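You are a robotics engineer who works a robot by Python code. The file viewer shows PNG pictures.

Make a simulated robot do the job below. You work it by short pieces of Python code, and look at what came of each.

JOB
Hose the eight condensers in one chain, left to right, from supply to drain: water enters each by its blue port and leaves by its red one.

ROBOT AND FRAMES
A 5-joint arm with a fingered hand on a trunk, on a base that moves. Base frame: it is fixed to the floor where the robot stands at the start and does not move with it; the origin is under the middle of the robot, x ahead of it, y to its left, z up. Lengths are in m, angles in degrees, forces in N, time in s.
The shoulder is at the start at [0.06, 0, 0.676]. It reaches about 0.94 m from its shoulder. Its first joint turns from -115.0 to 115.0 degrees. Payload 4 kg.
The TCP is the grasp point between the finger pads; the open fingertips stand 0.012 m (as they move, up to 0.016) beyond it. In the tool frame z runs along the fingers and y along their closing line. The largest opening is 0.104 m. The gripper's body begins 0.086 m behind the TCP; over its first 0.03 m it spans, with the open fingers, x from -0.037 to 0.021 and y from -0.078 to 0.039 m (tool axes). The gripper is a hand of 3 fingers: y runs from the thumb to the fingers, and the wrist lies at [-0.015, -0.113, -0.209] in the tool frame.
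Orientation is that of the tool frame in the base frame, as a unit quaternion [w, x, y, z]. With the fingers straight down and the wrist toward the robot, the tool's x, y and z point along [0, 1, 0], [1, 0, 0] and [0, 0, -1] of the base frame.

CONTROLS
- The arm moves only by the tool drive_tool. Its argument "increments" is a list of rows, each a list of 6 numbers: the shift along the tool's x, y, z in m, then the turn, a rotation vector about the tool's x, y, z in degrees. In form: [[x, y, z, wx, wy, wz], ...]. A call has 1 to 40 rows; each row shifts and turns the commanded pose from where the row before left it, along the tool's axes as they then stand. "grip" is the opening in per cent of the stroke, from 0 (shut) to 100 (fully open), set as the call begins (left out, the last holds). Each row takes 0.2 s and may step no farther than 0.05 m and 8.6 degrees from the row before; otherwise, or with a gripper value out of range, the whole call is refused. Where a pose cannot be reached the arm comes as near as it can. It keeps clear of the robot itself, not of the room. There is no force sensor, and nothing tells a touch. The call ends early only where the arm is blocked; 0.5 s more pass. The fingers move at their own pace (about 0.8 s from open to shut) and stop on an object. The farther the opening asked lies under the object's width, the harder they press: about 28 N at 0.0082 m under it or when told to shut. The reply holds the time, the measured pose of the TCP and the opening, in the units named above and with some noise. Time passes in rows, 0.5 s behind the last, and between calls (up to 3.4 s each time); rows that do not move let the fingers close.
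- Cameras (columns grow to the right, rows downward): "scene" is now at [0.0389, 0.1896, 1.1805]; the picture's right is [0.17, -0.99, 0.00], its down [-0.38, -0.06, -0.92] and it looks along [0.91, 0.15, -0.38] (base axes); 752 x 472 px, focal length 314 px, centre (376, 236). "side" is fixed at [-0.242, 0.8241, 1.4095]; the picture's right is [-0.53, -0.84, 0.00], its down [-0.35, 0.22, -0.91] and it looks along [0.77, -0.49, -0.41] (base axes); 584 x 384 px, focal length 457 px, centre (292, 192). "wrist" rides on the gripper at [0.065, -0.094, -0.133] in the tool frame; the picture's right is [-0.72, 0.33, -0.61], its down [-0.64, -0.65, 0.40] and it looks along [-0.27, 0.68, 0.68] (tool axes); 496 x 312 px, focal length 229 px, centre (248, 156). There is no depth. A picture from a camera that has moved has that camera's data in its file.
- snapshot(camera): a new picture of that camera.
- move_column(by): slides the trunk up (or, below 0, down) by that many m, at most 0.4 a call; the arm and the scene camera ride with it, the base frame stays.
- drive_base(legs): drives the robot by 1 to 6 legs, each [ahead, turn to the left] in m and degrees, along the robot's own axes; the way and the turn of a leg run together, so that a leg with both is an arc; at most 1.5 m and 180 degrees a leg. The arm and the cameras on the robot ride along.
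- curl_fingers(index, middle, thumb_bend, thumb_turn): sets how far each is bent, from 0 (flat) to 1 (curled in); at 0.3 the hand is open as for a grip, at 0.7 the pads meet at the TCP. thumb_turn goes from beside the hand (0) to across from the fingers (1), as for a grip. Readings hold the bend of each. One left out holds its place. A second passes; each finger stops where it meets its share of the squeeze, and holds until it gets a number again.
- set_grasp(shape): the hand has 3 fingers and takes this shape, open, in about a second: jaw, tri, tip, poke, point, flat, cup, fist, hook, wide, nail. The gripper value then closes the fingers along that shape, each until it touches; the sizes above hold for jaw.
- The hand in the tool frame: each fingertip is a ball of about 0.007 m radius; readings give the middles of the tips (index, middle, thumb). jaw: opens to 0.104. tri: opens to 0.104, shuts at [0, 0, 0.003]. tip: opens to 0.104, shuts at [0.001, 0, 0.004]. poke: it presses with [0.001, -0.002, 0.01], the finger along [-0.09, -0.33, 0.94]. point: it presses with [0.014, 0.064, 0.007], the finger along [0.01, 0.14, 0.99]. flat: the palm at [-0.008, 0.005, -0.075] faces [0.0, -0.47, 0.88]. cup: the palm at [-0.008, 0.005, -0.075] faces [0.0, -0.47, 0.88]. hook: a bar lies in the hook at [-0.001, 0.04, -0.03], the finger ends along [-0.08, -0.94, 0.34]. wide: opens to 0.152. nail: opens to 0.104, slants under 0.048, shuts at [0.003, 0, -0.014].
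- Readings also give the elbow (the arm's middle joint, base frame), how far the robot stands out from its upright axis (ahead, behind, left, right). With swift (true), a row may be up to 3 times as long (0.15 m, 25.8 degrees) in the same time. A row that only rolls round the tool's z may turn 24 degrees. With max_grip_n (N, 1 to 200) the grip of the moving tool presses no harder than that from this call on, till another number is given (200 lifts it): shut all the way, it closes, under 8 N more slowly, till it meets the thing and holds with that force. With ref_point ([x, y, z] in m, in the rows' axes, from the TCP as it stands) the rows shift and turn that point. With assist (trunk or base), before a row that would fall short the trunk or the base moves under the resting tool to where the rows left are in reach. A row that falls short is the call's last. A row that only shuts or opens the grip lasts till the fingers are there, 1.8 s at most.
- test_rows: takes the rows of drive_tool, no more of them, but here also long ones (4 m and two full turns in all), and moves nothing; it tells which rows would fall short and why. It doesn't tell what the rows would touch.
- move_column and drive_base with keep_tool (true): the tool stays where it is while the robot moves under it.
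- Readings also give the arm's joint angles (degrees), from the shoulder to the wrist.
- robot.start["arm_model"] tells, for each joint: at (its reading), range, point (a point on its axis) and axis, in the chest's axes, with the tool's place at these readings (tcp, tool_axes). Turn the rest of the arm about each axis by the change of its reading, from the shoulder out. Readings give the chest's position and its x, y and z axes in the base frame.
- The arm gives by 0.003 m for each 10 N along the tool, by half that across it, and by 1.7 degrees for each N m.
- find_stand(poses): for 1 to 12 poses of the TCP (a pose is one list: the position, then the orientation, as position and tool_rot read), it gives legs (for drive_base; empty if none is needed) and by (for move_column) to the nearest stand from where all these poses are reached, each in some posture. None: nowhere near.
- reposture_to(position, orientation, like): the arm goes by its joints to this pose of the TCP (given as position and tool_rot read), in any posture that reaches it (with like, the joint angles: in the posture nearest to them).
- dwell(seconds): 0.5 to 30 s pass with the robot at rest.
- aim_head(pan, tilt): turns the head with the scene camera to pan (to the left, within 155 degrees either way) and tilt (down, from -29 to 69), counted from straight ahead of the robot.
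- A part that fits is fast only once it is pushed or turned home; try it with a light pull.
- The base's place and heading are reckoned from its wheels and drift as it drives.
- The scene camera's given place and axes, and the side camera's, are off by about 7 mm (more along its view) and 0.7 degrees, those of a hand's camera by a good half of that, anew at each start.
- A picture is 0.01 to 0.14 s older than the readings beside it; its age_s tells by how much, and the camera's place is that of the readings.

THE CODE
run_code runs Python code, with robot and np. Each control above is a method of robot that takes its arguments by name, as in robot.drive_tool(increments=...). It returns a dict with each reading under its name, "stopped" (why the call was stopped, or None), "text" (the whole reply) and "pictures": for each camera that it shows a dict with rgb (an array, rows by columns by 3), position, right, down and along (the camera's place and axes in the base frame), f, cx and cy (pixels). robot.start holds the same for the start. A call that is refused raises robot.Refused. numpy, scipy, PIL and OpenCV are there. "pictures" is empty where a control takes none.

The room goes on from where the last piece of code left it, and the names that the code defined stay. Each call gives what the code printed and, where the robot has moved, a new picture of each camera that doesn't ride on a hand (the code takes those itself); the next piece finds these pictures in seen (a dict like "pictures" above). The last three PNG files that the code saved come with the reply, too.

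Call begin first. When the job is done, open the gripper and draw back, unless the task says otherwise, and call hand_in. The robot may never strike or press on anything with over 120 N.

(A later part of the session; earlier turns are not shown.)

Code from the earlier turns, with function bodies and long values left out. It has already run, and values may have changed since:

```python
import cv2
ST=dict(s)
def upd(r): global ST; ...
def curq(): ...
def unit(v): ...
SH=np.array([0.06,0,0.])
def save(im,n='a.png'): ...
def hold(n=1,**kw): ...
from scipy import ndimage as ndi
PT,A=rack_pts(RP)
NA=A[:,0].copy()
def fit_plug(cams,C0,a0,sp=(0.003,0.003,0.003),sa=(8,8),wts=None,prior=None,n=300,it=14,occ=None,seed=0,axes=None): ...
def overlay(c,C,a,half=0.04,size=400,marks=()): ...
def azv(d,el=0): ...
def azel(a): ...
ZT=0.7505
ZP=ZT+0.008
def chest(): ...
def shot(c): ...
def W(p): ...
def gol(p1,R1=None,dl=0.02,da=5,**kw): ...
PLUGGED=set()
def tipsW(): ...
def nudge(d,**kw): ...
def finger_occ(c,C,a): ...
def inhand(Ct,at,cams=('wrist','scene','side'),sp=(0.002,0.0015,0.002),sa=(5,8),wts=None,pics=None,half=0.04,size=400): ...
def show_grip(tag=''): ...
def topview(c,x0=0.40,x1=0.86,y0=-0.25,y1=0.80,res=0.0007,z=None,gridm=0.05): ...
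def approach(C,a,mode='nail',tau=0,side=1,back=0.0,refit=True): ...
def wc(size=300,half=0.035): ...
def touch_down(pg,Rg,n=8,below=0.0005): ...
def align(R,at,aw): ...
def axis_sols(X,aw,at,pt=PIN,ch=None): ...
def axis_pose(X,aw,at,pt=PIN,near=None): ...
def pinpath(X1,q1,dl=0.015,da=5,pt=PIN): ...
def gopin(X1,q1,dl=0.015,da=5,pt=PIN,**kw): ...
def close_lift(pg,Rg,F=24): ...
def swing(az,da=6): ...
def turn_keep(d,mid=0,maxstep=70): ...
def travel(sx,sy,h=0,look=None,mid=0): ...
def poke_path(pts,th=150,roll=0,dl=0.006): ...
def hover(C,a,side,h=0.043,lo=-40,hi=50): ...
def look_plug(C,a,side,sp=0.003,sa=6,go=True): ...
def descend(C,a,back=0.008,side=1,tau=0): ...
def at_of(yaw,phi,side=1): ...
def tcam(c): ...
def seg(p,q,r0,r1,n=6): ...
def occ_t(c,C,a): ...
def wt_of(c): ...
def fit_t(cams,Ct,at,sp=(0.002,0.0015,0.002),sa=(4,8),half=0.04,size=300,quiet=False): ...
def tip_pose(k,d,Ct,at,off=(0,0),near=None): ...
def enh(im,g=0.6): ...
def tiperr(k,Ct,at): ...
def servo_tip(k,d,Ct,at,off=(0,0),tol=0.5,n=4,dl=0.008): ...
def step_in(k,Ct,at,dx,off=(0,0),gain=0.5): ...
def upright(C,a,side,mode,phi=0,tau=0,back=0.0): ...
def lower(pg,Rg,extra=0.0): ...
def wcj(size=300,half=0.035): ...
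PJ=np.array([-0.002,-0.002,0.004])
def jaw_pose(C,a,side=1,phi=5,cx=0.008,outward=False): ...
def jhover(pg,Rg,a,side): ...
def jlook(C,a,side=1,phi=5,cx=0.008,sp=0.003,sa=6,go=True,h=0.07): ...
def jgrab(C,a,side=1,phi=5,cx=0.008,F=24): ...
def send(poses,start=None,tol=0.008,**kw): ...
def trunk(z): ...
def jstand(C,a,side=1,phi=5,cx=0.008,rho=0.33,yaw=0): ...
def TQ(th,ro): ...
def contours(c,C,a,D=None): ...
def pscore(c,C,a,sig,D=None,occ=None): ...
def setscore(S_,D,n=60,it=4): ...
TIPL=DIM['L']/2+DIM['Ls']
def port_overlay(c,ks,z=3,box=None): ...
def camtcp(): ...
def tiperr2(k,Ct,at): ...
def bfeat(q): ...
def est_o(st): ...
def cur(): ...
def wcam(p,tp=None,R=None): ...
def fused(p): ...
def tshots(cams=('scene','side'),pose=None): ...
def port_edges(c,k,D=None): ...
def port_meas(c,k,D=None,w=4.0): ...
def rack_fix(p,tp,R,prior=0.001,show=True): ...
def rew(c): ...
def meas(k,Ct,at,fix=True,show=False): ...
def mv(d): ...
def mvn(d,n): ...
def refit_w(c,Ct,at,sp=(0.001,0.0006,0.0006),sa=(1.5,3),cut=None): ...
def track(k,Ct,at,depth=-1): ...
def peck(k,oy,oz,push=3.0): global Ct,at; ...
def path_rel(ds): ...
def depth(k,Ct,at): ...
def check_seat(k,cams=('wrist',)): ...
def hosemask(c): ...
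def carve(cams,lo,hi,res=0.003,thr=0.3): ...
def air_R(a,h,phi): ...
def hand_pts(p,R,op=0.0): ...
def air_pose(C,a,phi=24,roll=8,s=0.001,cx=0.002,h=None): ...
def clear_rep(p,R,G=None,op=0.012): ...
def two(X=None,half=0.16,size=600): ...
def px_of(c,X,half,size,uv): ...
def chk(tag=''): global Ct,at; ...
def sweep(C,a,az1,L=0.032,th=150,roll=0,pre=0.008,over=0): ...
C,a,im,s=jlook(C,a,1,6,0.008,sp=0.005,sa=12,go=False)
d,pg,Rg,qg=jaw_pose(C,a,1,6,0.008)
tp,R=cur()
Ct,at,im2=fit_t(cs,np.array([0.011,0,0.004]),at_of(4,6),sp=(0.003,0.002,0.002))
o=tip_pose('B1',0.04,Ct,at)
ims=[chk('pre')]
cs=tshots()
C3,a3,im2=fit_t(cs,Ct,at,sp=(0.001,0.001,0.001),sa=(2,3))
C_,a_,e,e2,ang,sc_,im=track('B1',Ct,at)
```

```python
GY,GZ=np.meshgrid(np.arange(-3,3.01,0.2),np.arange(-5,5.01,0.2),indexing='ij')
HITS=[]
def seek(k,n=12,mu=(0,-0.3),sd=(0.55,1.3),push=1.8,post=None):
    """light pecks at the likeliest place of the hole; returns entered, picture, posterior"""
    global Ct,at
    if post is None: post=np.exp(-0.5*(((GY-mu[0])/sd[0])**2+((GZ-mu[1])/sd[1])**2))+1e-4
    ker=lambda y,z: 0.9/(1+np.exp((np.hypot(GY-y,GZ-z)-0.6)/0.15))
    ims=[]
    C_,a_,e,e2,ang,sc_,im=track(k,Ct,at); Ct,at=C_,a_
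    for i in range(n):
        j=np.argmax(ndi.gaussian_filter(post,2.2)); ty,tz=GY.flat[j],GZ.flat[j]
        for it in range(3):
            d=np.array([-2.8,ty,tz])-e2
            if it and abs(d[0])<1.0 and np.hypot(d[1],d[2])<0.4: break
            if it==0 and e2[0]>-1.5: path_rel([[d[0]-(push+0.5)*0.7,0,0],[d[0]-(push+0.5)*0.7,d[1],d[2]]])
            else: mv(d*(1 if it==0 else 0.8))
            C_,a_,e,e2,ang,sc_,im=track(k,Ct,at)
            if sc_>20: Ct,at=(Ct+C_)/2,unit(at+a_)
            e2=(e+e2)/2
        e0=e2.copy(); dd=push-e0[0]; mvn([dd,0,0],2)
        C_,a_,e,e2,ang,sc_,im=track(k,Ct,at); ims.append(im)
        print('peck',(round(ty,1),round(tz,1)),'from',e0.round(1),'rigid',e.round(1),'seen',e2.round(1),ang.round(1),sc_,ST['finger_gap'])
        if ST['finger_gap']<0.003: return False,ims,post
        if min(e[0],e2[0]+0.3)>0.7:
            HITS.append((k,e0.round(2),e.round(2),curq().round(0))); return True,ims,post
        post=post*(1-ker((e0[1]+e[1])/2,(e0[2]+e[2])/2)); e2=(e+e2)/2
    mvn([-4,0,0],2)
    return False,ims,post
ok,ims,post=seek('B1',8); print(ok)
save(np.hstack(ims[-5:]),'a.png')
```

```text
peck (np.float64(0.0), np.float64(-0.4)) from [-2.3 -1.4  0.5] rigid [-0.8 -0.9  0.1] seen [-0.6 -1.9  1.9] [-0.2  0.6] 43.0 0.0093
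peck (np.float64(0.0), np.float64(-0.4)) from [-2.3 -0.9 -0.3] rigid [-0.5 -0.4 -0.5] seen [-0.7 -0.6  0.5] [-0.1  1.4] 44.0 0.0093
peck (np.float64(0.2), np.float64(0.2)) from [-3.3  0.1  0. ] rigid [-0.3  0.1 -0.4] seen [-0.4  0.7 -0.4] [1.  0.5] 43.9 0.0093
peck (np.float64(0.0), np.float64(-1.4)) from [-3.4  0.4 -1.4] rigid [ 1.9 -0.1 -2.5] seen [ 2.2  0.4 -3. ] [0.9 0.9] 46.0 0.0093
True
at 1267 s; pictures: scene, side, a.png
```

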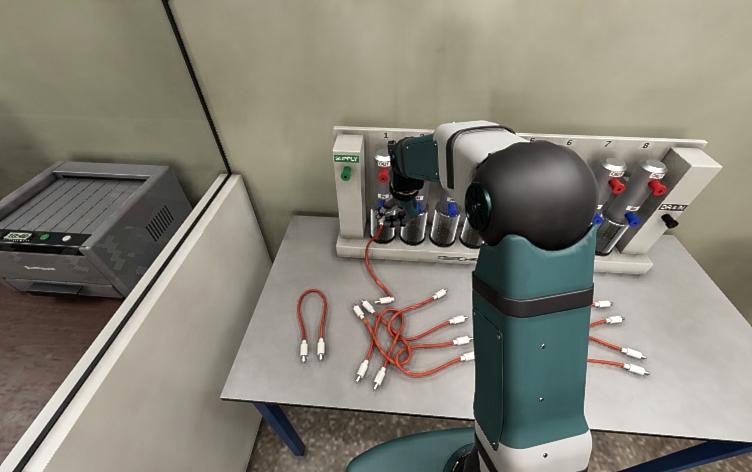

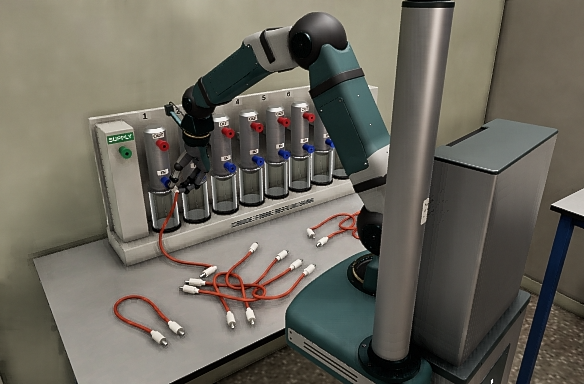

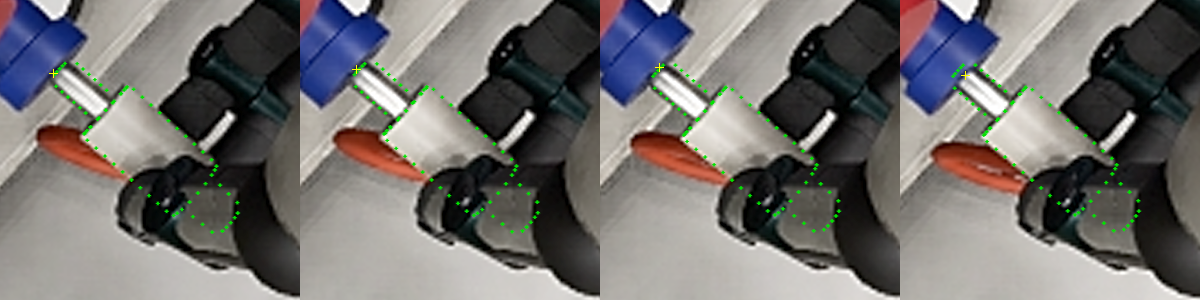

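```python
def push_home(k,cmd=1.8,maxcmd=21.5):
    ims=[]; last=None; n_st=0
    while cmd<maxcmd:
        st=2.5 if cmd<7 else 2.0
        mvn([st,0,0],2); cmd+=st
        C_,a_,e,e2,ang,sc_,im=track(k,Ct,at); ims.append(im)
        print('cmd %.1f'%cmd,'rigid',e.round(1),'seen',e2.round(1),ang.round(1),sc_,ST['finger_gap'])
        if ST['finger_gap']<0.003 or cmd-e[0]>8: break
        if e[0]>12.8 and cmd-e[0]>4.5: break
    return cmd,e[0],ims
cmd,dep,ims=push_home('B1'); show_grip()
save(np.hstack(ims[-5:]),'a.png')
```

```text
cmd 4.3 rigid [ 3.2 -0.  -2.4] seen [ 3.4  0.5 -2.8] [1.  0.8] 44.6 0.0093
cmd 6.8 rigid [ 5.8  0.2 -2.2] seen [ 5.9  0.6 -2.6] [1.  0.7] 40.9 0.0093
cmd 9.3 rigid [ 6.5  0.2 -2.3] seen [ 6.5  0.6 -2.8] [0.9 0.6] 39.9 0.0093
cmd 11.3 rigid [ 7.4  0.2 -2.2] seen [ 6.4  0.8 -2.3] [1.2 1. ] 40.4 0.0093
cmd 13.3 rigid [ 7.9 -0.1 -2.6] seen [ 6.7  0.4 -2.6] [1. 1.] 43.8 0.0093
cmd 15.3 rigid [ 8.4 -0.1 -2.8] seen [ 6.8  0.9 -3.3] [ 1.9 -0. ] 38.0 0.0093
cmd 17.3 rigid [ 8.8 -0.1 -3. ] seen [ 6.5  0.3 -3. ] [0.7 0.5] 42.8 0.0093
 gap 0.0093 [[5.8, 12.2, 3.3], [-9.5, 7.9, -0.5], [2.6, -11.4, 3.3]] [0.67, 0.71, 0.67, 1.0]
at 1272 s; pictures: scene, side, a.png
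```

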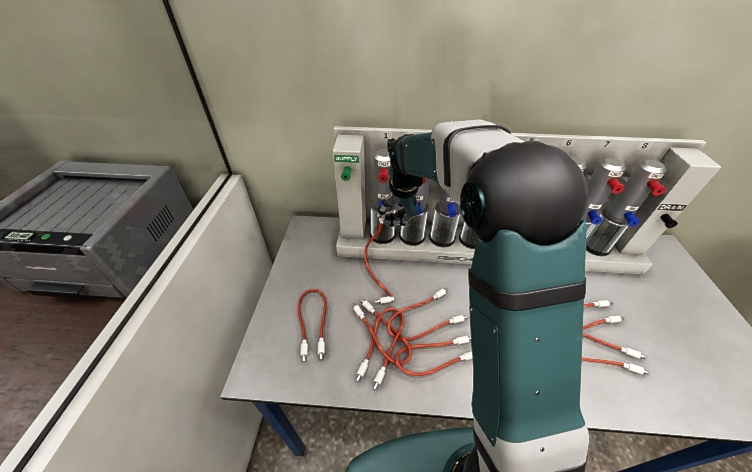

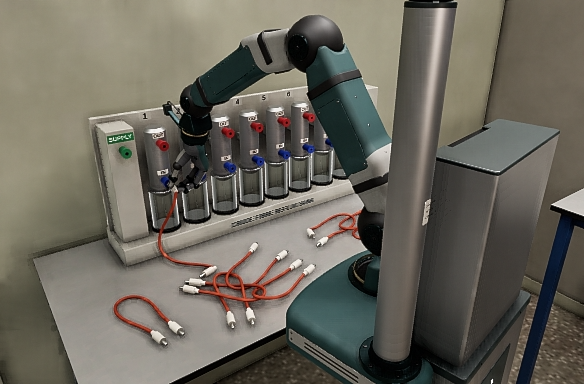

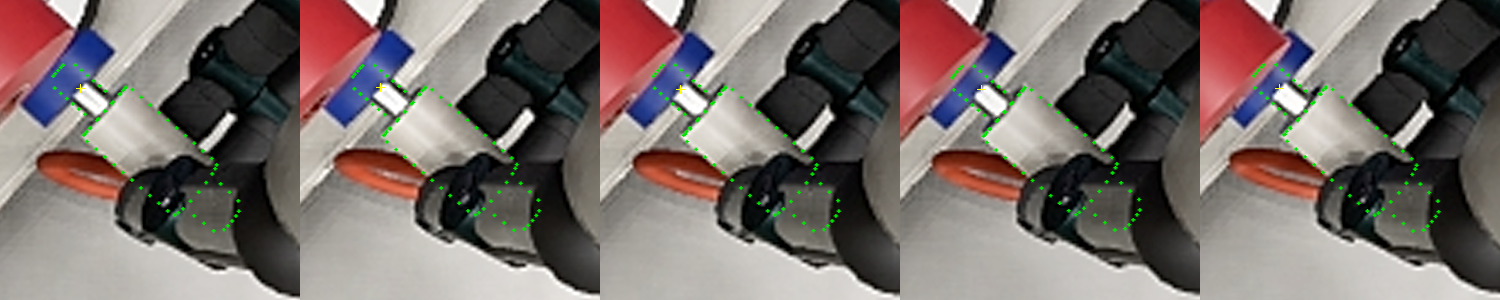

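```python
def tr(k,tag=''):
    C_,a_,e,e2,ang,sc_,im=track(k,Ct,at); print(tag,'rigid',e.round(1),'seen',e2.round(1),ang.round(1),sc_,ST['finger_gap']); ims.append(im); return e,e2
ims=[]
mvn([-9,0,0],3); cmd-=9; tr('B1','relax %.1f'%cmd)
mvn([0,0,2],2); tr('B1','up2')
for i in range(3):
    mvn([2,0,0],2); cmd+=2; e,e2=tr('B1','cmd %.1f'%cmd)
save(np.hstack(ims[-5:]),'a.png')
```

```text
Traceback (most recent call last):
  File "code149", line 4, in <module>
    mvn([-9,0,0],3); cmd-=9; tr('B1','relax %.1f'%cmd)
    ~~~^^^^^^^^^^^^
  File "code89", line 3, in mvn
    p,R=cur(); d=A@np.array(d,float)/1000; return send([(p+d*k/n,R) for k in range(1,n+1)])
                                                  ~~~~^^^^^^^^^^^^^^^^^^^^^^^^^^^^^^^^^^^^^
  File "code75", line 11, in send
    if err>tol: raise RuntimeError('missed by %.4f: %s'%(err,r['text'][-200:]))
                ^^^^^^^^^^^^^^^^^^^^^^^^^^^^^^^^^^^^^^^^^^^^^^^^^^^^^^^^^^^^^^^
RuntimeError: missed by 0.0101: ]
stands out: [0.664, 0.286, 0.326, 0.326]
chest position: [0.2088, 0.2801, 1.0221]
chest axes: [[0.9611, 0.2763, 0.0006], [-0.2763, 0.9611, -0.0001], [-0.0006, 0.0, 1.0]]
head pan, tilt: [-6.2, 44.6]
at 1273 s; pictures: scene, side
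```

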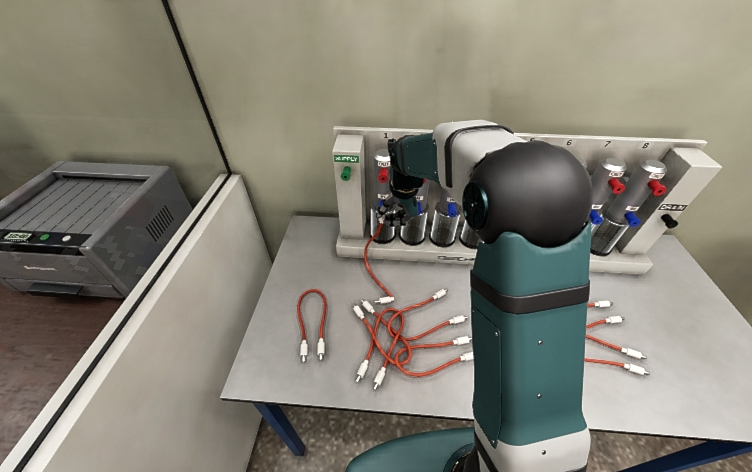

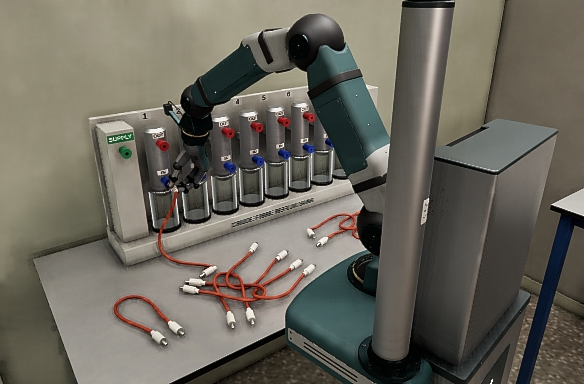

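```python
def mvn(d,n):
    p,R=cur(); d=A@np.array(d,float)/1000; return send([(p+d*k/n,R) for k in range(1,n+1)],tol=0.03)
cmd-=9; tr('B1','relax %.1f'%cmd)
mvn([0,0,2],2); tr('B1','up2')
for i in range(3):
    mvn([2,0,0],2); cmd+=2; e,e2=tr('B1','cmd %.1f'%cmd)
save(np.hstack(ims[-5:]),'a.png')
```

```text
relax 8.3 rigid [ 7.9 -0.1 -2. ] seen [ 6.9  0.6 -2.6] [1.3 0.4] 45.8 0.0092
up2 rigid [ 7.6  0.1 -1.6] seen [ 6.6  0.6 -1.7] [1.3 1.2] 44.6 0.009
cmd 10.3 rigid [ 7.7  0.1 -1.5] seen [ 6.6  0.3 -1.7] [0.6 1. ] 45.0 0.009
cmd 12.3 rigid [ 7.9  0.2 -1.5] seen [ 6.6  0.4 -1.4] [0.8 1.1] 36.9 0.009
cmd 14.3 rigid [ 8.5  0.2 -1.2] seen [ 7.   0.7 -1.1] [1.2 1.2] 39.7 0.0091
at 1275 s; pictures: scene, side, a.png
```

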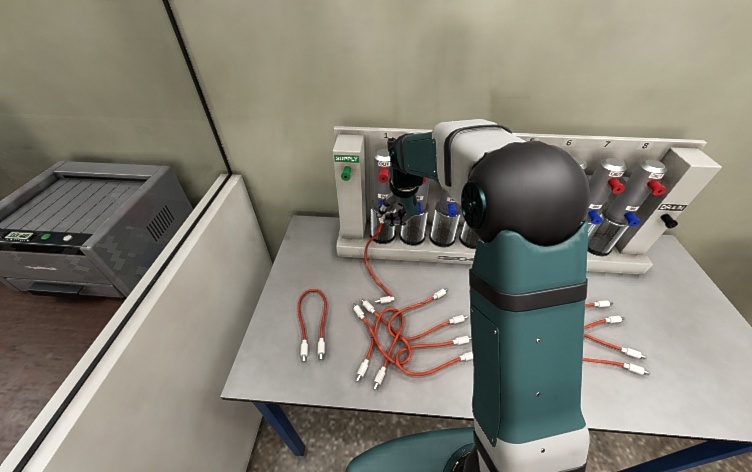

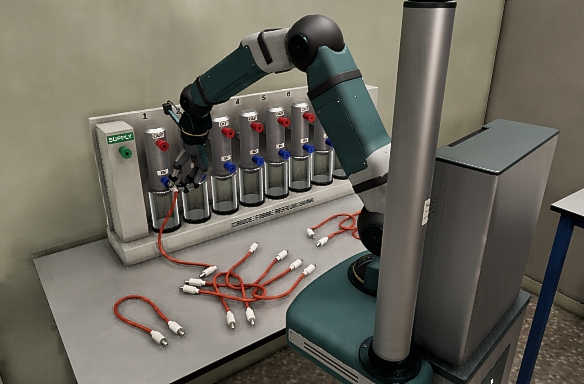

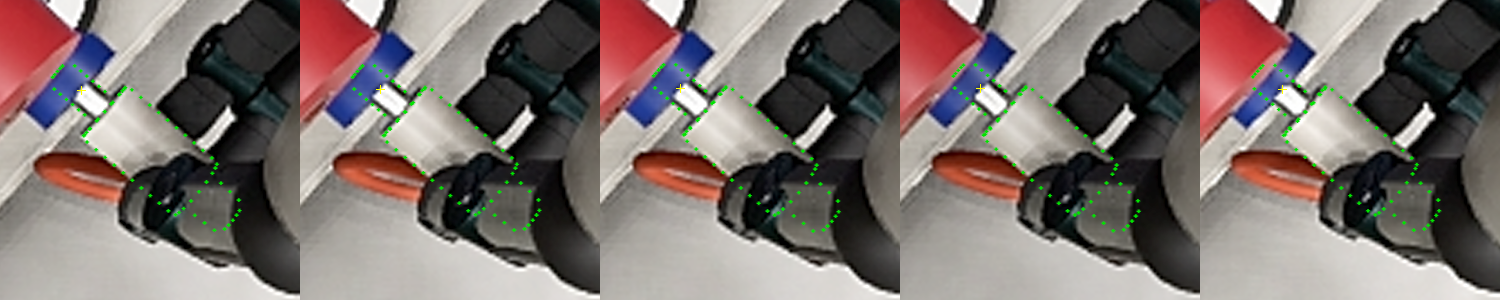

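```python
print((Ct*1000).round(1),np.degrees([np.arcsin(at[1]),np.arctan2(at[2],at[0])]).round(1),((Ct+at*TIPL)*1000).round(1))
ims=[]; pos=np.zeros(2)
for t in [(0,3),(3,0),(0,-3),(0,-6),(-3,-1),(0,0)]:
    d=np.array(t)-pos; mvn([0,d[0],d[1]],2); pos=np.array(t,float); e,e2=tr('B1',str(t))
    if e[0]>11: break
save(np.hstack(ims[-6:]),'a.png')
```

```text
[10.2  0.2  6.4] [9.2 8.3] [37.6  4.7 10.4]
(0, 3) rigid [ 8.9 -0.   0.2] seen [ 7.5  0.1 -0.3] [1.2 0. ] 33.1 0.0089
(3, 0) rigid [ 9.2  1.1 -0.7] seen [ 7.3  0.2 -1.1] [-0.2  0.3] 35.8 0.0089
(0, -3) rigid [ 9.4  0.7 -1.1] seen [ 7.6  0.4 -1. ] [0.5 1.4] 39.0 0.0089
(0, -6) rigid [ 9.5  0.3 -1.8] seen [ 7.4  0.5 -1.9] [0.9 1.3] 36.3 0.0089
(-3, -1) rigid [ 9.4 -0.3 -1.4] seen [ 7.4  0.6 -1.5] [1.9 1.1] 40.1 0.0088
(0, 0) rigid [ 9.5 -0.  -1.2] seen [ 7.5  0.2 -1.3] [0.7 1. ] 37.9 0.0089
at 1279 s; pictures: scene, side, a.png
```

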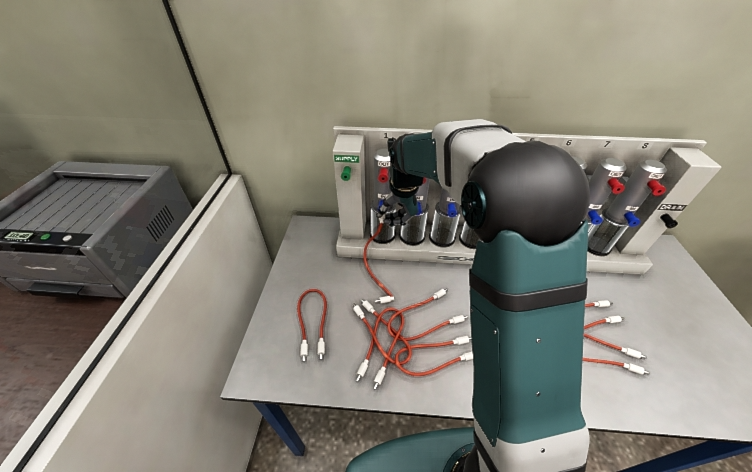

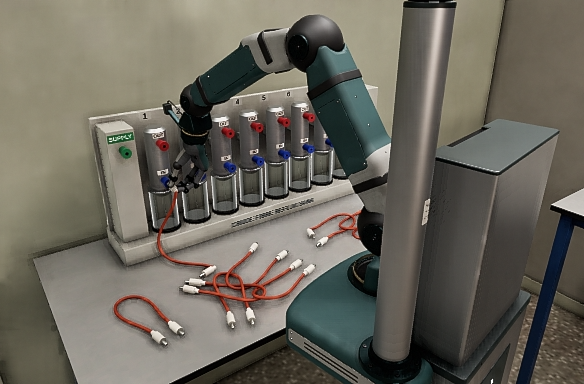

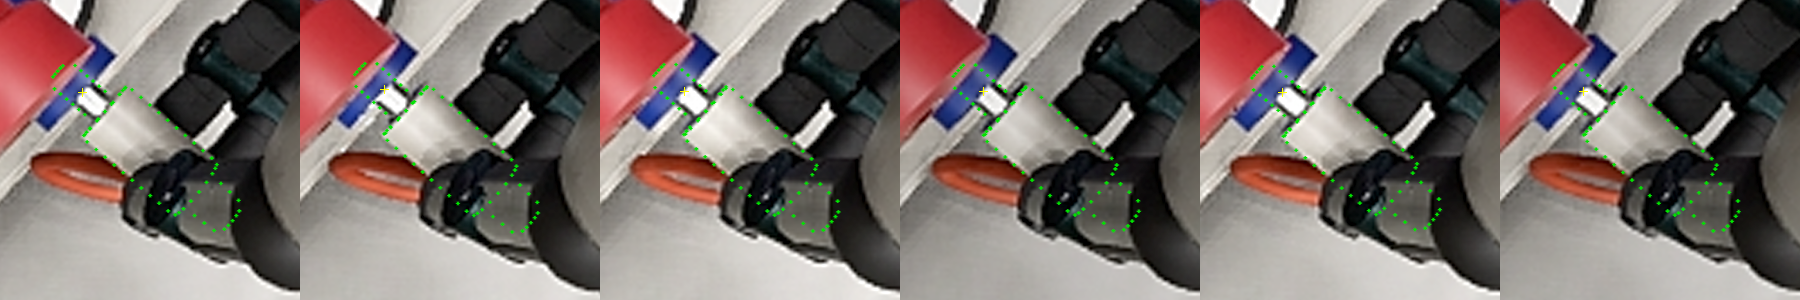

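```python
ims=[]
mvn([0,0,3],2); e,e2=tr('B1','up3')
mvn([2,0,0],2); cmd+=2; e,e2=tr('B1','cmd %.1f'%cmd)
mvn([0,0,2],2); e,e2=tr('B1','up5')
if e2[0]<10: mvn([2,0,0],2); cmd+=2; e,e2=tr('B1','cmd %.1f'%cmd)
show_grip()
save(np.hstack(ims[-6:]),'a.png')
```

```text
up3 rigid [ 9.4 -0.   0. ] seen [ 8.   0.2 -0.7] [ 1.3 -0.3] 31.3 0.0088
cmd 16.3 rigid [ 9.6  0.  -0.1] seen [ 8.1  0.1 -0.7] [ 0.9 -0.3] 33.4 0.0088
up5 rigid [10.4  0.2  1.7] seen [11.   0.7  1.3] [1.5 0.1] 17.5 0.0087
 gap 0.0087 [[5.9, 14.7, 3.4], [-9.6, 8.7, 1.2], [2.6, -9.5, 3.3]] [0.64, 0.7, 0.68, 1.0]
at 1281 s; pictures: scene, side, a.png
```

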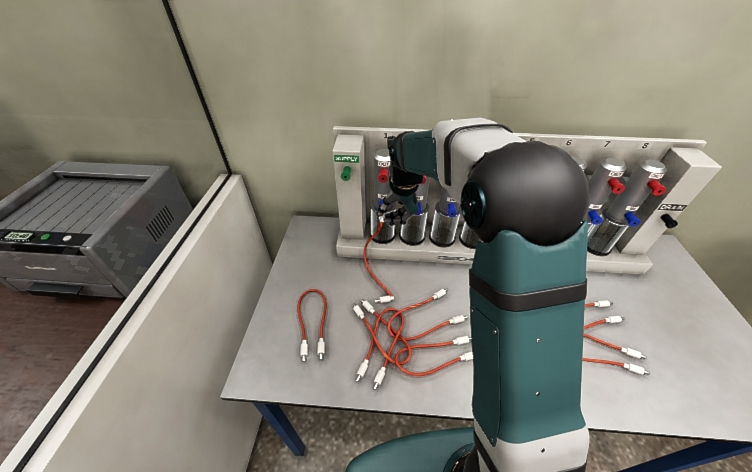

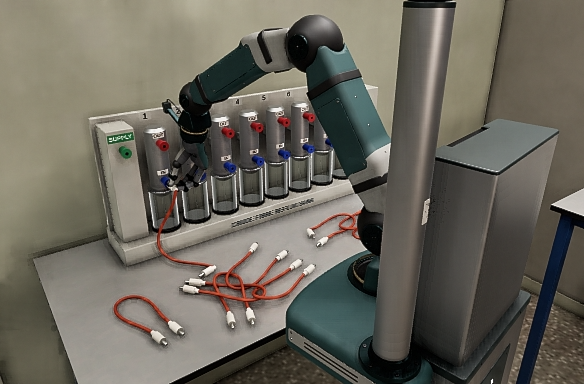

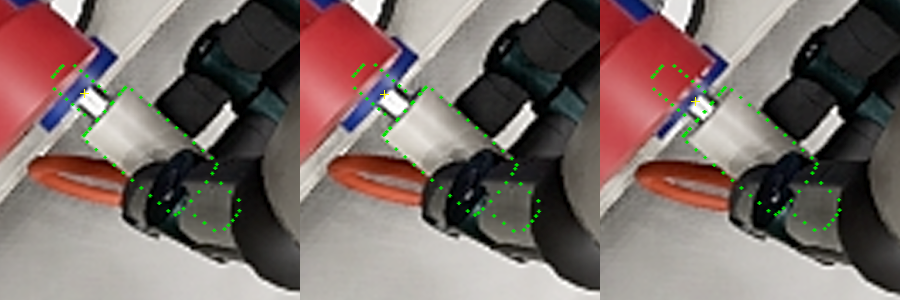

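```python
ims=[]
mvn([-6,0,-4.5],3); cmd-=6; e,e2=tr('B1','relaxed'); show_grip()
hold(2,grip=28); hold(2)
mvn([-10,-5,8],2); hold(1)
def fit_in(k,d0=8,cams=('wrist',)):
    cs_=[]
    for n in cams:
        p=shot(n)
        if n=='wrist': tp,R=fused(p); tp=rack_fix(p,tp,R,0.002,False); cs_.append(wcam(p,tp,R))
        else: cs_.append(W(p))
    C0=PT[k]-NA*(TIPL-d0/1000); occ=[1.0*((contours(c,C0[None],NA[None])[0][0]-PT[k])@NA<-0.002) for c in cs_]
    C,a,sc_=fit_plug(cs_,C0,NA,sp=(0.002,0.0005,0.0007),sa=(2,3),occ=occ,wts=[1]+[0.4]*(len(cs_)-1))
    print(k,'tip',((C+a*TIPL-PT[k])@A*1000).round(1),'ang',np.degrees((a@A)[1:]).round(1),sc_)
    return C,a,np.hstack([enh(overlay(c,C,None,0.04,400),0.8) for c in cs_]+[overlay(cs_[0],C,a,0.04,400)])
Cw,aw,im=fit_in('B1',8,('wrist','side')); save(im,'a.png')
```

```text
relaxed rigid [10.   0.6  1.1] seen [12.2  0.2  0.3] [0.1 0.4] 16.3 0.0087
 gap 0.0087 [[5.9, 14.7, 3.4], [-9.6, 8.7, 1.2], [3.7, -9.0, 2.4]] [0.64, 0.7, 0.68, 1.0]
B1 tip [9.9 0.3 0.4] ang [0.2 3.5] [40.1, 39.7]
at 1285 s; pictures: scene, side, a.png
```

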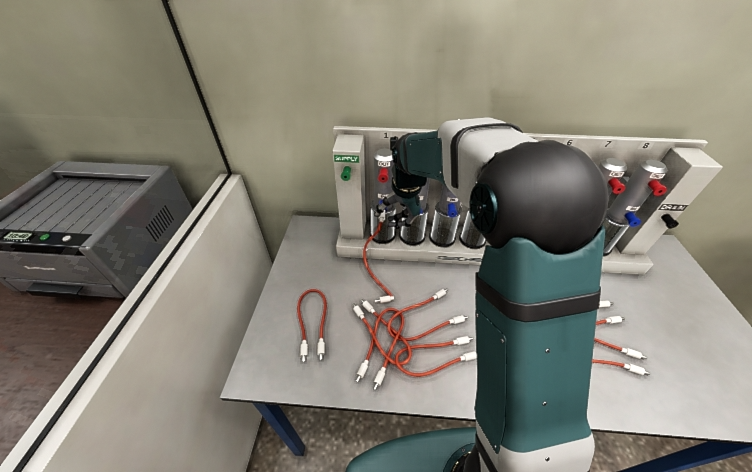

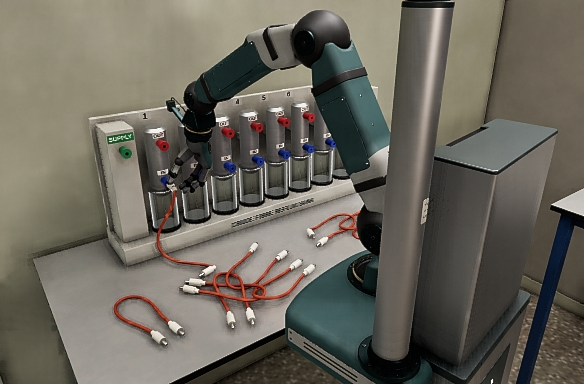

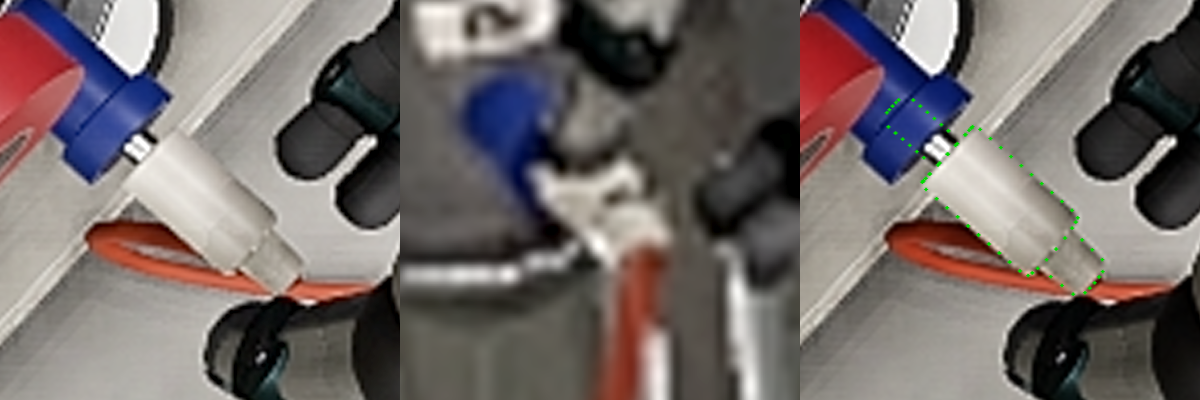

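```python
def regrip(k,d0,phi=8,yaw=0,cx=0.007,z=0.0022,dz=-0.6):
    global Ct,at
    Ct=np.array([cx,-0.0005,z]); at=at_of(yaw,phi)
    o=tip_pose(k,-d0/1000,Ct,at,off=(0,dz/1000)); print(o[2].round(0)); gol(o[0],o[1],dl=0.006); hold(1)
    for i in range(4):
        e=meas(k,Ct,at)[0]-[d0,0,dz]
        if np.abs(e).max()<0.45: break
        mv(-e*0.75)
    print('err',e.round(2))
    hold(1,grip=0,max_grip_n=24); hold(2); show_grip('shut')
regrip('B1',9.9)
ims=[]; e,e2=tr('B1','shut'); cmd=e[0]
for i in range(5):
    mvn([2,0,0],2); cmd+=2; e,e2=tr('B1','cmd %.1f'%cmd)
    if ST['finger_gap']<0.003 or (e[0]>13 and cmd-e[0]>4.5): break
show_grip(); save(np.hstack(ims[-6:]),'a.png')
```

```text
[ -5.  28.  88.  57. 111.]
err [ 0.    0.11 -0.14]
shut gap 0.0077 [[7.2, 11.9, 5.2], [-11.9, 10.5, 3.1], [-0.2, -11.9, 2.3]] [0.66, 0.68, 0.66, 1.0]
shut rigid [ 9.4 -0.8 -0.7] seen [ 9.5  0.2 -0.3] [1.1 0.4] 18.5 0.0077
cmd 11.4 rigid [ 9.5 -1.1 -1.7] seen [11.4 -0.4 -1.7] [0.2 0. ] 19.5 0.0075
cmd 13.4 rigid [10.1 -1.3 -1.5] seen [11.6 -0.3 -2. ] [ 1.2 -1. ] 18.3 0.0074
cmd 15.4 rigid [11.2 -1.6 -1.6] seen [11.1  0.4 -2.1] [ 1.9 -1.5] 17.2 0.0073
cmd 17.4 rigid [13.3 -1.3 -1.5] seen [13.6  0.2 -2.3] [ 2.3 -1.8] 13.5 0.0073
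cmd 19.4 rigid [14.6 -1.5 -1.5] seen [14.7  0.2 -2.3] [ 2.  -1.9] 14.4 0.0073
 gap 0.0073 [[8.6, 11.0, 4.8], [-11.9, 10.5, 3.1], [-0.9, -12.6, 2.7]] [0.66, 0.68, 0.66, 1.0]
at 1295 s; pictures: scene, side, a.png
```

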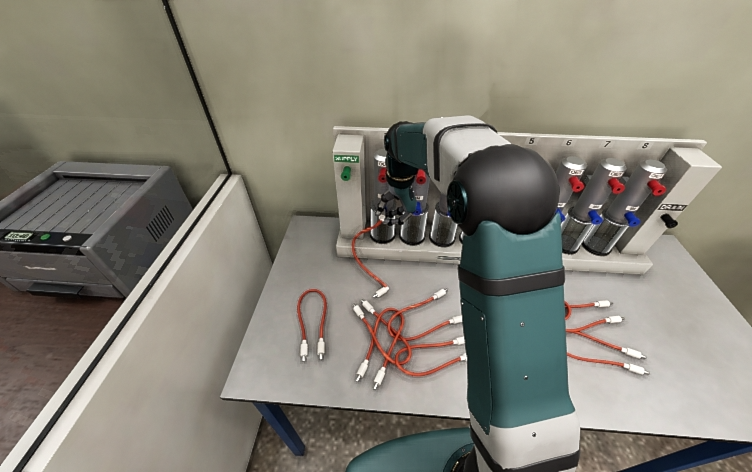

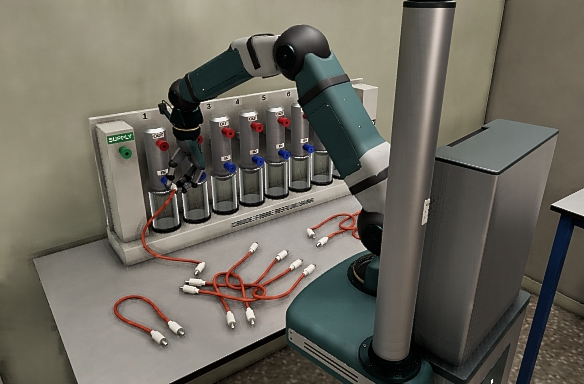

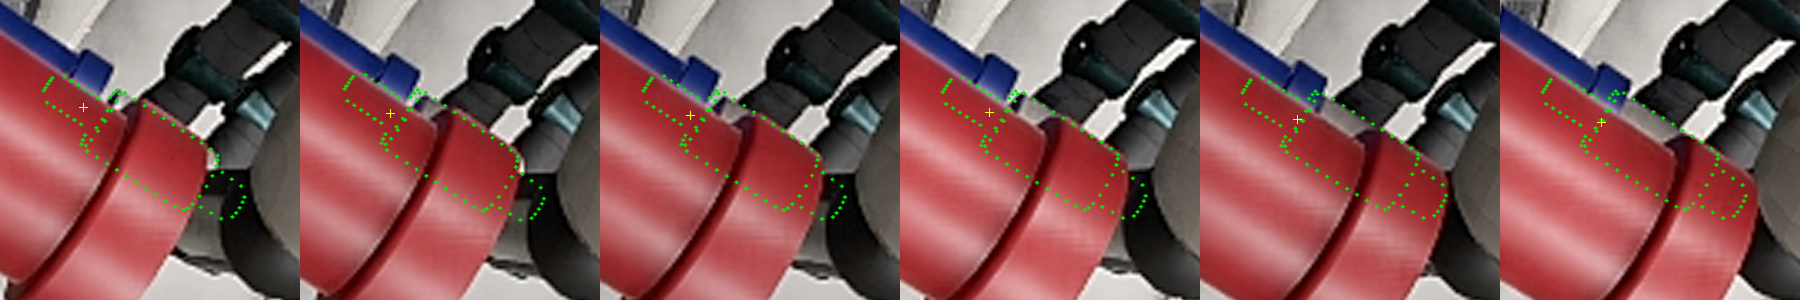

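```python
ims=[]
mvn([1.5,0,0],2); cmd+=1.5; e,e2=tr('B1','cmd %.1f'%cmd); home=e[0]
mvn([-(cmd-home),0,0],3); e,e2=tr('B1','relaxed')
mvn([-2.5,0,0],2); e,e2=tr('B1','pull')
mvn([3.5,0,0],2); e,e2=tr('B1','back')
hold(2,grip=30); hold(1); mvn([-12,-6,12],3); mvn([-14,-6,8],2); hold(1)
Cw,aw,im=fit_in('B1',14,('wrist',)); PLUGGED.add('B1'); save(im,'a.png')
```

```text
cmd 20.9 rigid [14.9 -1.4 -1.6] seen [15.1 -0.6 -1.7] [ 0.1 -0.9] 16.8 0.0073
relaxed rigid [14.  -1.3 -1.4] seen [14.   0.3 -1.7] [ 1.8 -1. ] 15.6 0.0073
pull rigid [13.6 -1.3 -1.2] seen [13.8  0.1 -1.7] [ 1.8 -1. ] 18.2 0.0073
back rigid [14.2 -1.2 -1. ] seen [14.2  0.4 -1.6] [ 2.  -1.4] 15.4 0.0073
B1 tip [14.5  0.7  1.5] ang [2. 3.] [37.6]
at 1303 s; pictures: scene, side, a.png
```

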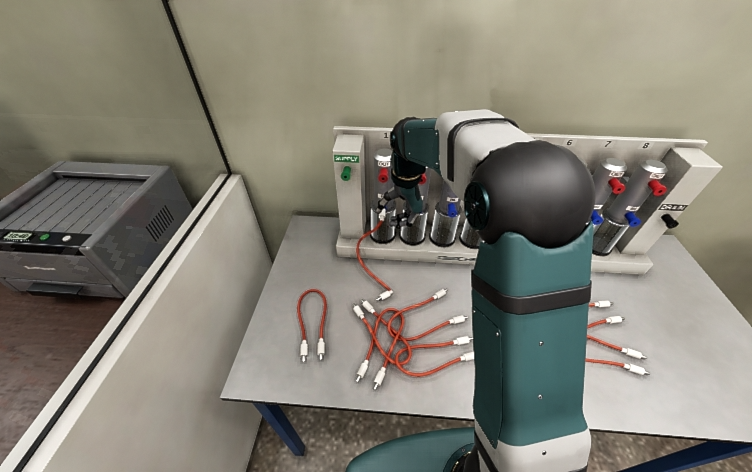

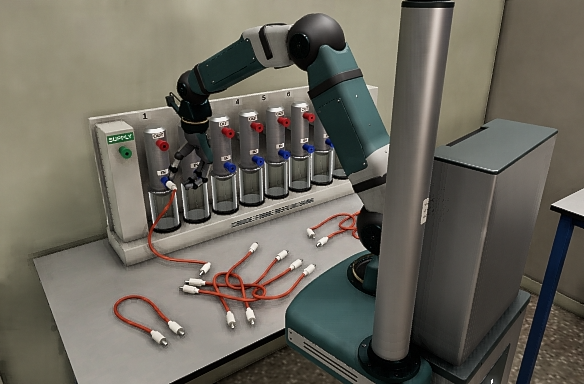

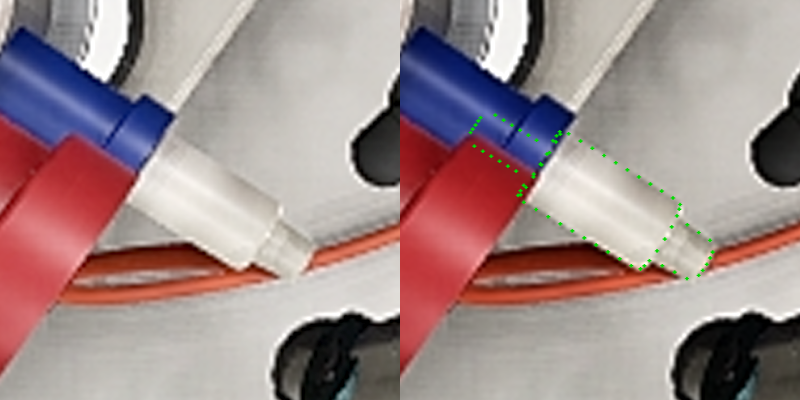

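```python
p,R=cur()
gopin(p+[-0.03,-0.07,0.02],TQ(165,80),pt=PJ,dl=0.015,da=7)
gopin([0.72,0.40,0.86],TQ(148,5),pt=PJ,dl=0.02,da=8,grip=25); hold(1)
cams=[W(shot('wrist')),W(shot('side')),W(shot('scene'))]
X=np.array([0.715,0.49,0.765])
save(np.hstack([overlay(c,X,None,0.08,450,marks=[X]) for c in cams]),'a.png')
```

```text
at 1308 s; pictures: scene, side, a.png
```

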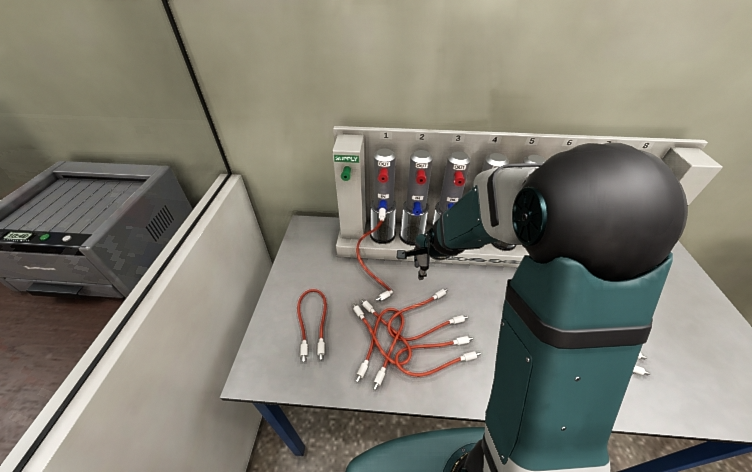

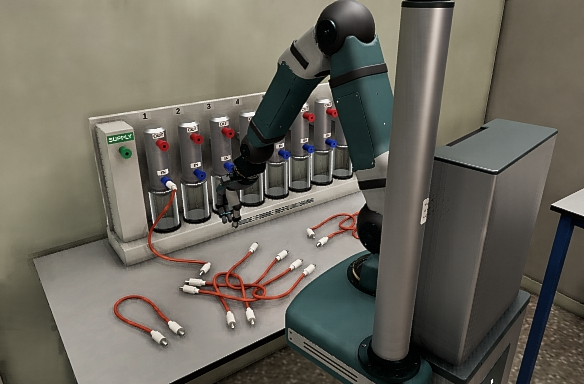

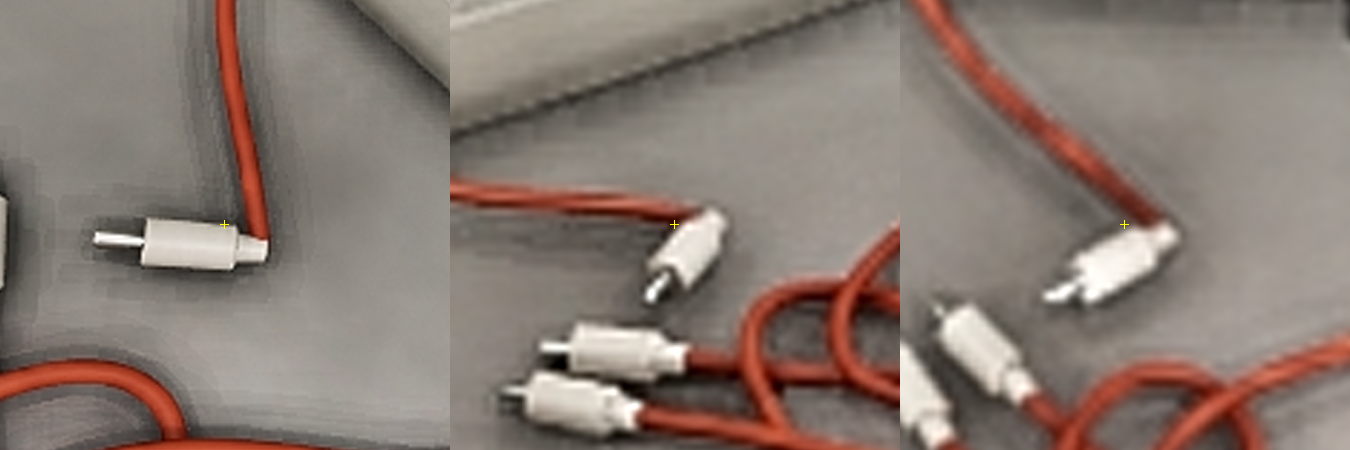

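```python
C,a,s1=fit_plug(cams[:2],np.array([0.708,0.492,ZP]),azv(125),sp=(0.004,0.004,0.001),sa=(8,3),wts=[1,0.4]); print(C,azel(a),s1)
def cgrab(C,a,phi=6,cx=0.008,pre=20,lift=0.03,side=1,F=24,extra=0.0003):
    """fingertips on the table, close by curl, lift"""
    global Ct,at
    d,pg,Rg,qg=jaw_pose(C,a,side,phi,cx); print('yaw off %.1f'%d,qg.round(0))
    gol(pg+[0,0,0.025],Rg); lower(pg,Rg,extra); ims=[wcj()]
    hold(1,grip=pre,max_grip_n=F)
    upd(robot.curl_fingers(index=0.8,middle=0.8,thumb_bend=0.8)); show_grip('curl')
    tp,R=cur(); Ct=R.T@(C-tp); Ct[1]=0; at=at_of(0,phi,side)
    if lift and ST['finger_gap']>0.003: gol(pg+[0,0,lift],Rg,dl=0.008); hold(1); show_grip('up')
    ims.append(chk('grab') if side>0 else wcj())
    return pg,Rg,ims
C=np.array([C[0],C[1],ZP]); a=azv(azel(a)[0])
pg,Rg,ims=cgrab(C,a,0,-0.003,pre=24,lift=0.025)
save(np.hstack(ims),'a.png')
```

```text
[0.7042 0.4933 0.7578] [130.7  -0.7] [69.3, 52.8]
yaw off -17.5 [ -9.  31. 130. -18.   0.]
down [ 0.459  -0.4452  1.7903] tips [ 9.7158 10.814   9.5646]
curl gap 0.008 [[7.5, 11.2, 1.5], [-7.0, 7.6, -2.3], [6.1, -12.4, 3.4]] [0.7, 0.71, 0.66, 0.99]
up gap 0.0073 [[5.4, 11.2, 2.5], [-7.6, 8.2, -1.7], [7.3, -11.6, 2.9]] [0.7, 0.71, 0.66, 0.98]
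grab C [-4.8  1.1  1.8] yaw,phi [ 3.8 -1.8] tip [23.1  3.   1. ] 16.5 gap 0.0073 [0.7, 0.71, 0.66, 0.98]
at 1316 s; pictures: scene, side, a.png
```

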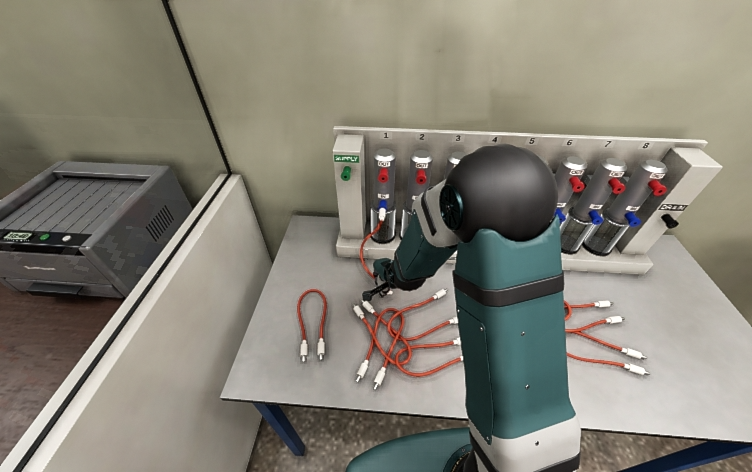

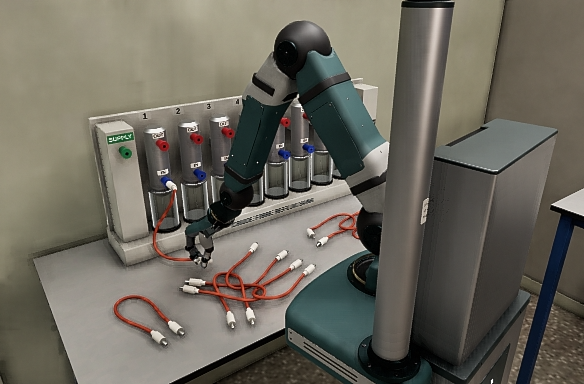

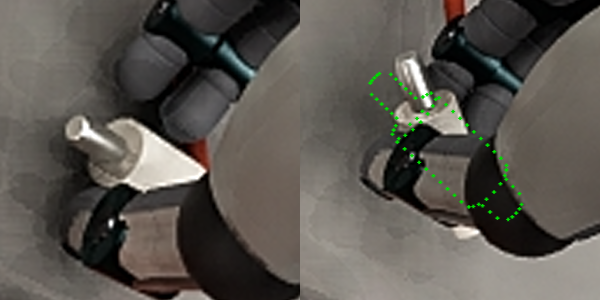

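```python
def carry_low(Cd,via=(),h=0.04,side=1,phi=0,cx=0.0,az=None):
    """upright hand, low over the table, then set down"""
    def pose(X):
        sh=chest()[0]+chest()[1]@SH; rad=np.degrees(np.arctan2(X[1]-sh[1],X[0]-sh[0]))
        return jaw_pose(np.array([X[0],X[1],ZP]),azv(rad+88*side),side,phi,cx)
    p,R=cur(); gol([p[0],p[1],ZT+0.011+h],R,dl=0.01)
    for X in list(via)+[Cd]:
        d,pg,Rg,qg=pose(X); gopin(pg+[0,0,h]+Rg@PJ,qg,pt=PJ,dl=0.012,da=5)
    show_grip('over'); return pg,Rg
pg,Rg=carry_low([0.765,0.685],via=[[0.68,0.58],[0.71,0.67]])
t1=two([0.76,0.62,0.82],0.16,450)
gol(pg+[0,0,0.006],Rg,dl=0.008); hold(2,grip=28); hold(2)
gol(pg+[0,0,0.04],Rg,dl=0.012); hold(2)
save(np.vstack([t1,two([0.76,0.62,0.82],0.16,450)]),'b.png'); save(wcj(400,0.08),'a.png')
```

```text
over gap 0.0066 [[5.7, 9.9, 0.7], [-7.6, 8.2, -1.7], [8.3, -11.5, 2.8]] [0.7, 0.72, 0.66, 0.98]
at 1327 s; pictures: scene, side, b.png, a.png
```

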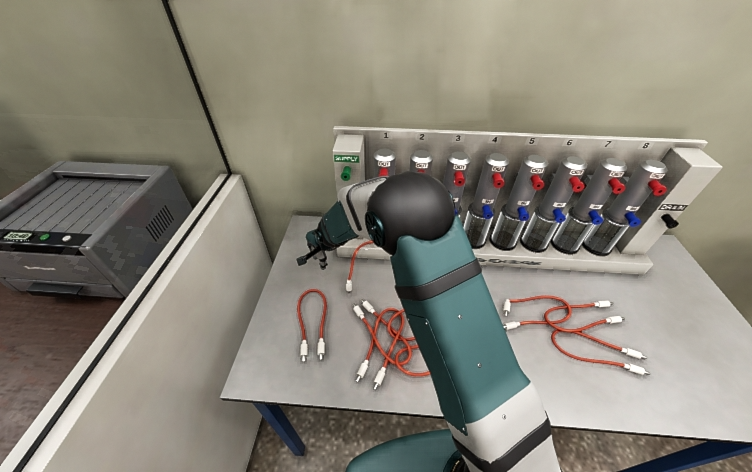

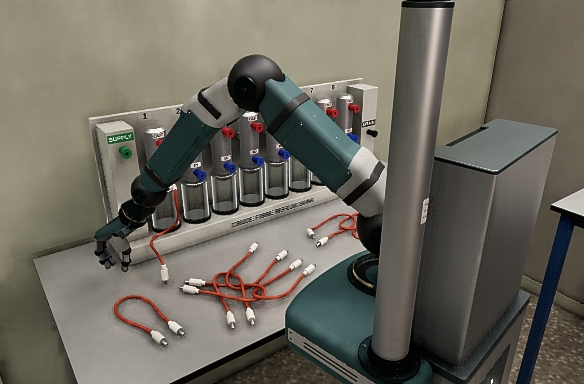

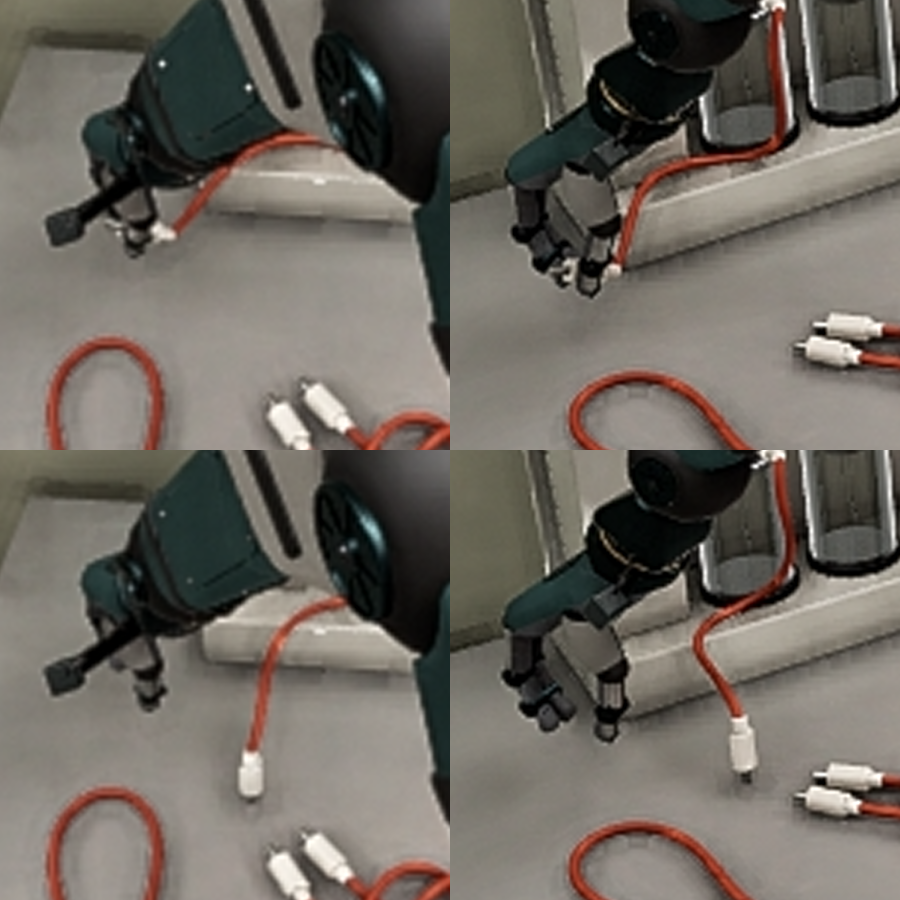

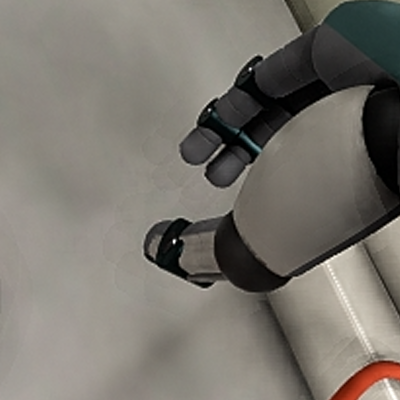

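```python
gopin([0.70,0.69,0.86],TQ(150,-20),pt=PJ,dl=0.02,da=8)
gopin([0.655,0.60,0.85],TQ(150,-60),pt=PJ,dl=0.02,da=8); upd(robot.dwell(seconds=2))
cams=[W(shot('wrist')),W(shot('side')),W(shot('scene'))]
X=np.array([0.715,0.585,0.775])
save(np.hstack([overlay(c,X,None,0.06,450,marks=[X]) for c in cams]),'a.png')
```

```text
at 1333 s; pictures: scene, side, a.png
```

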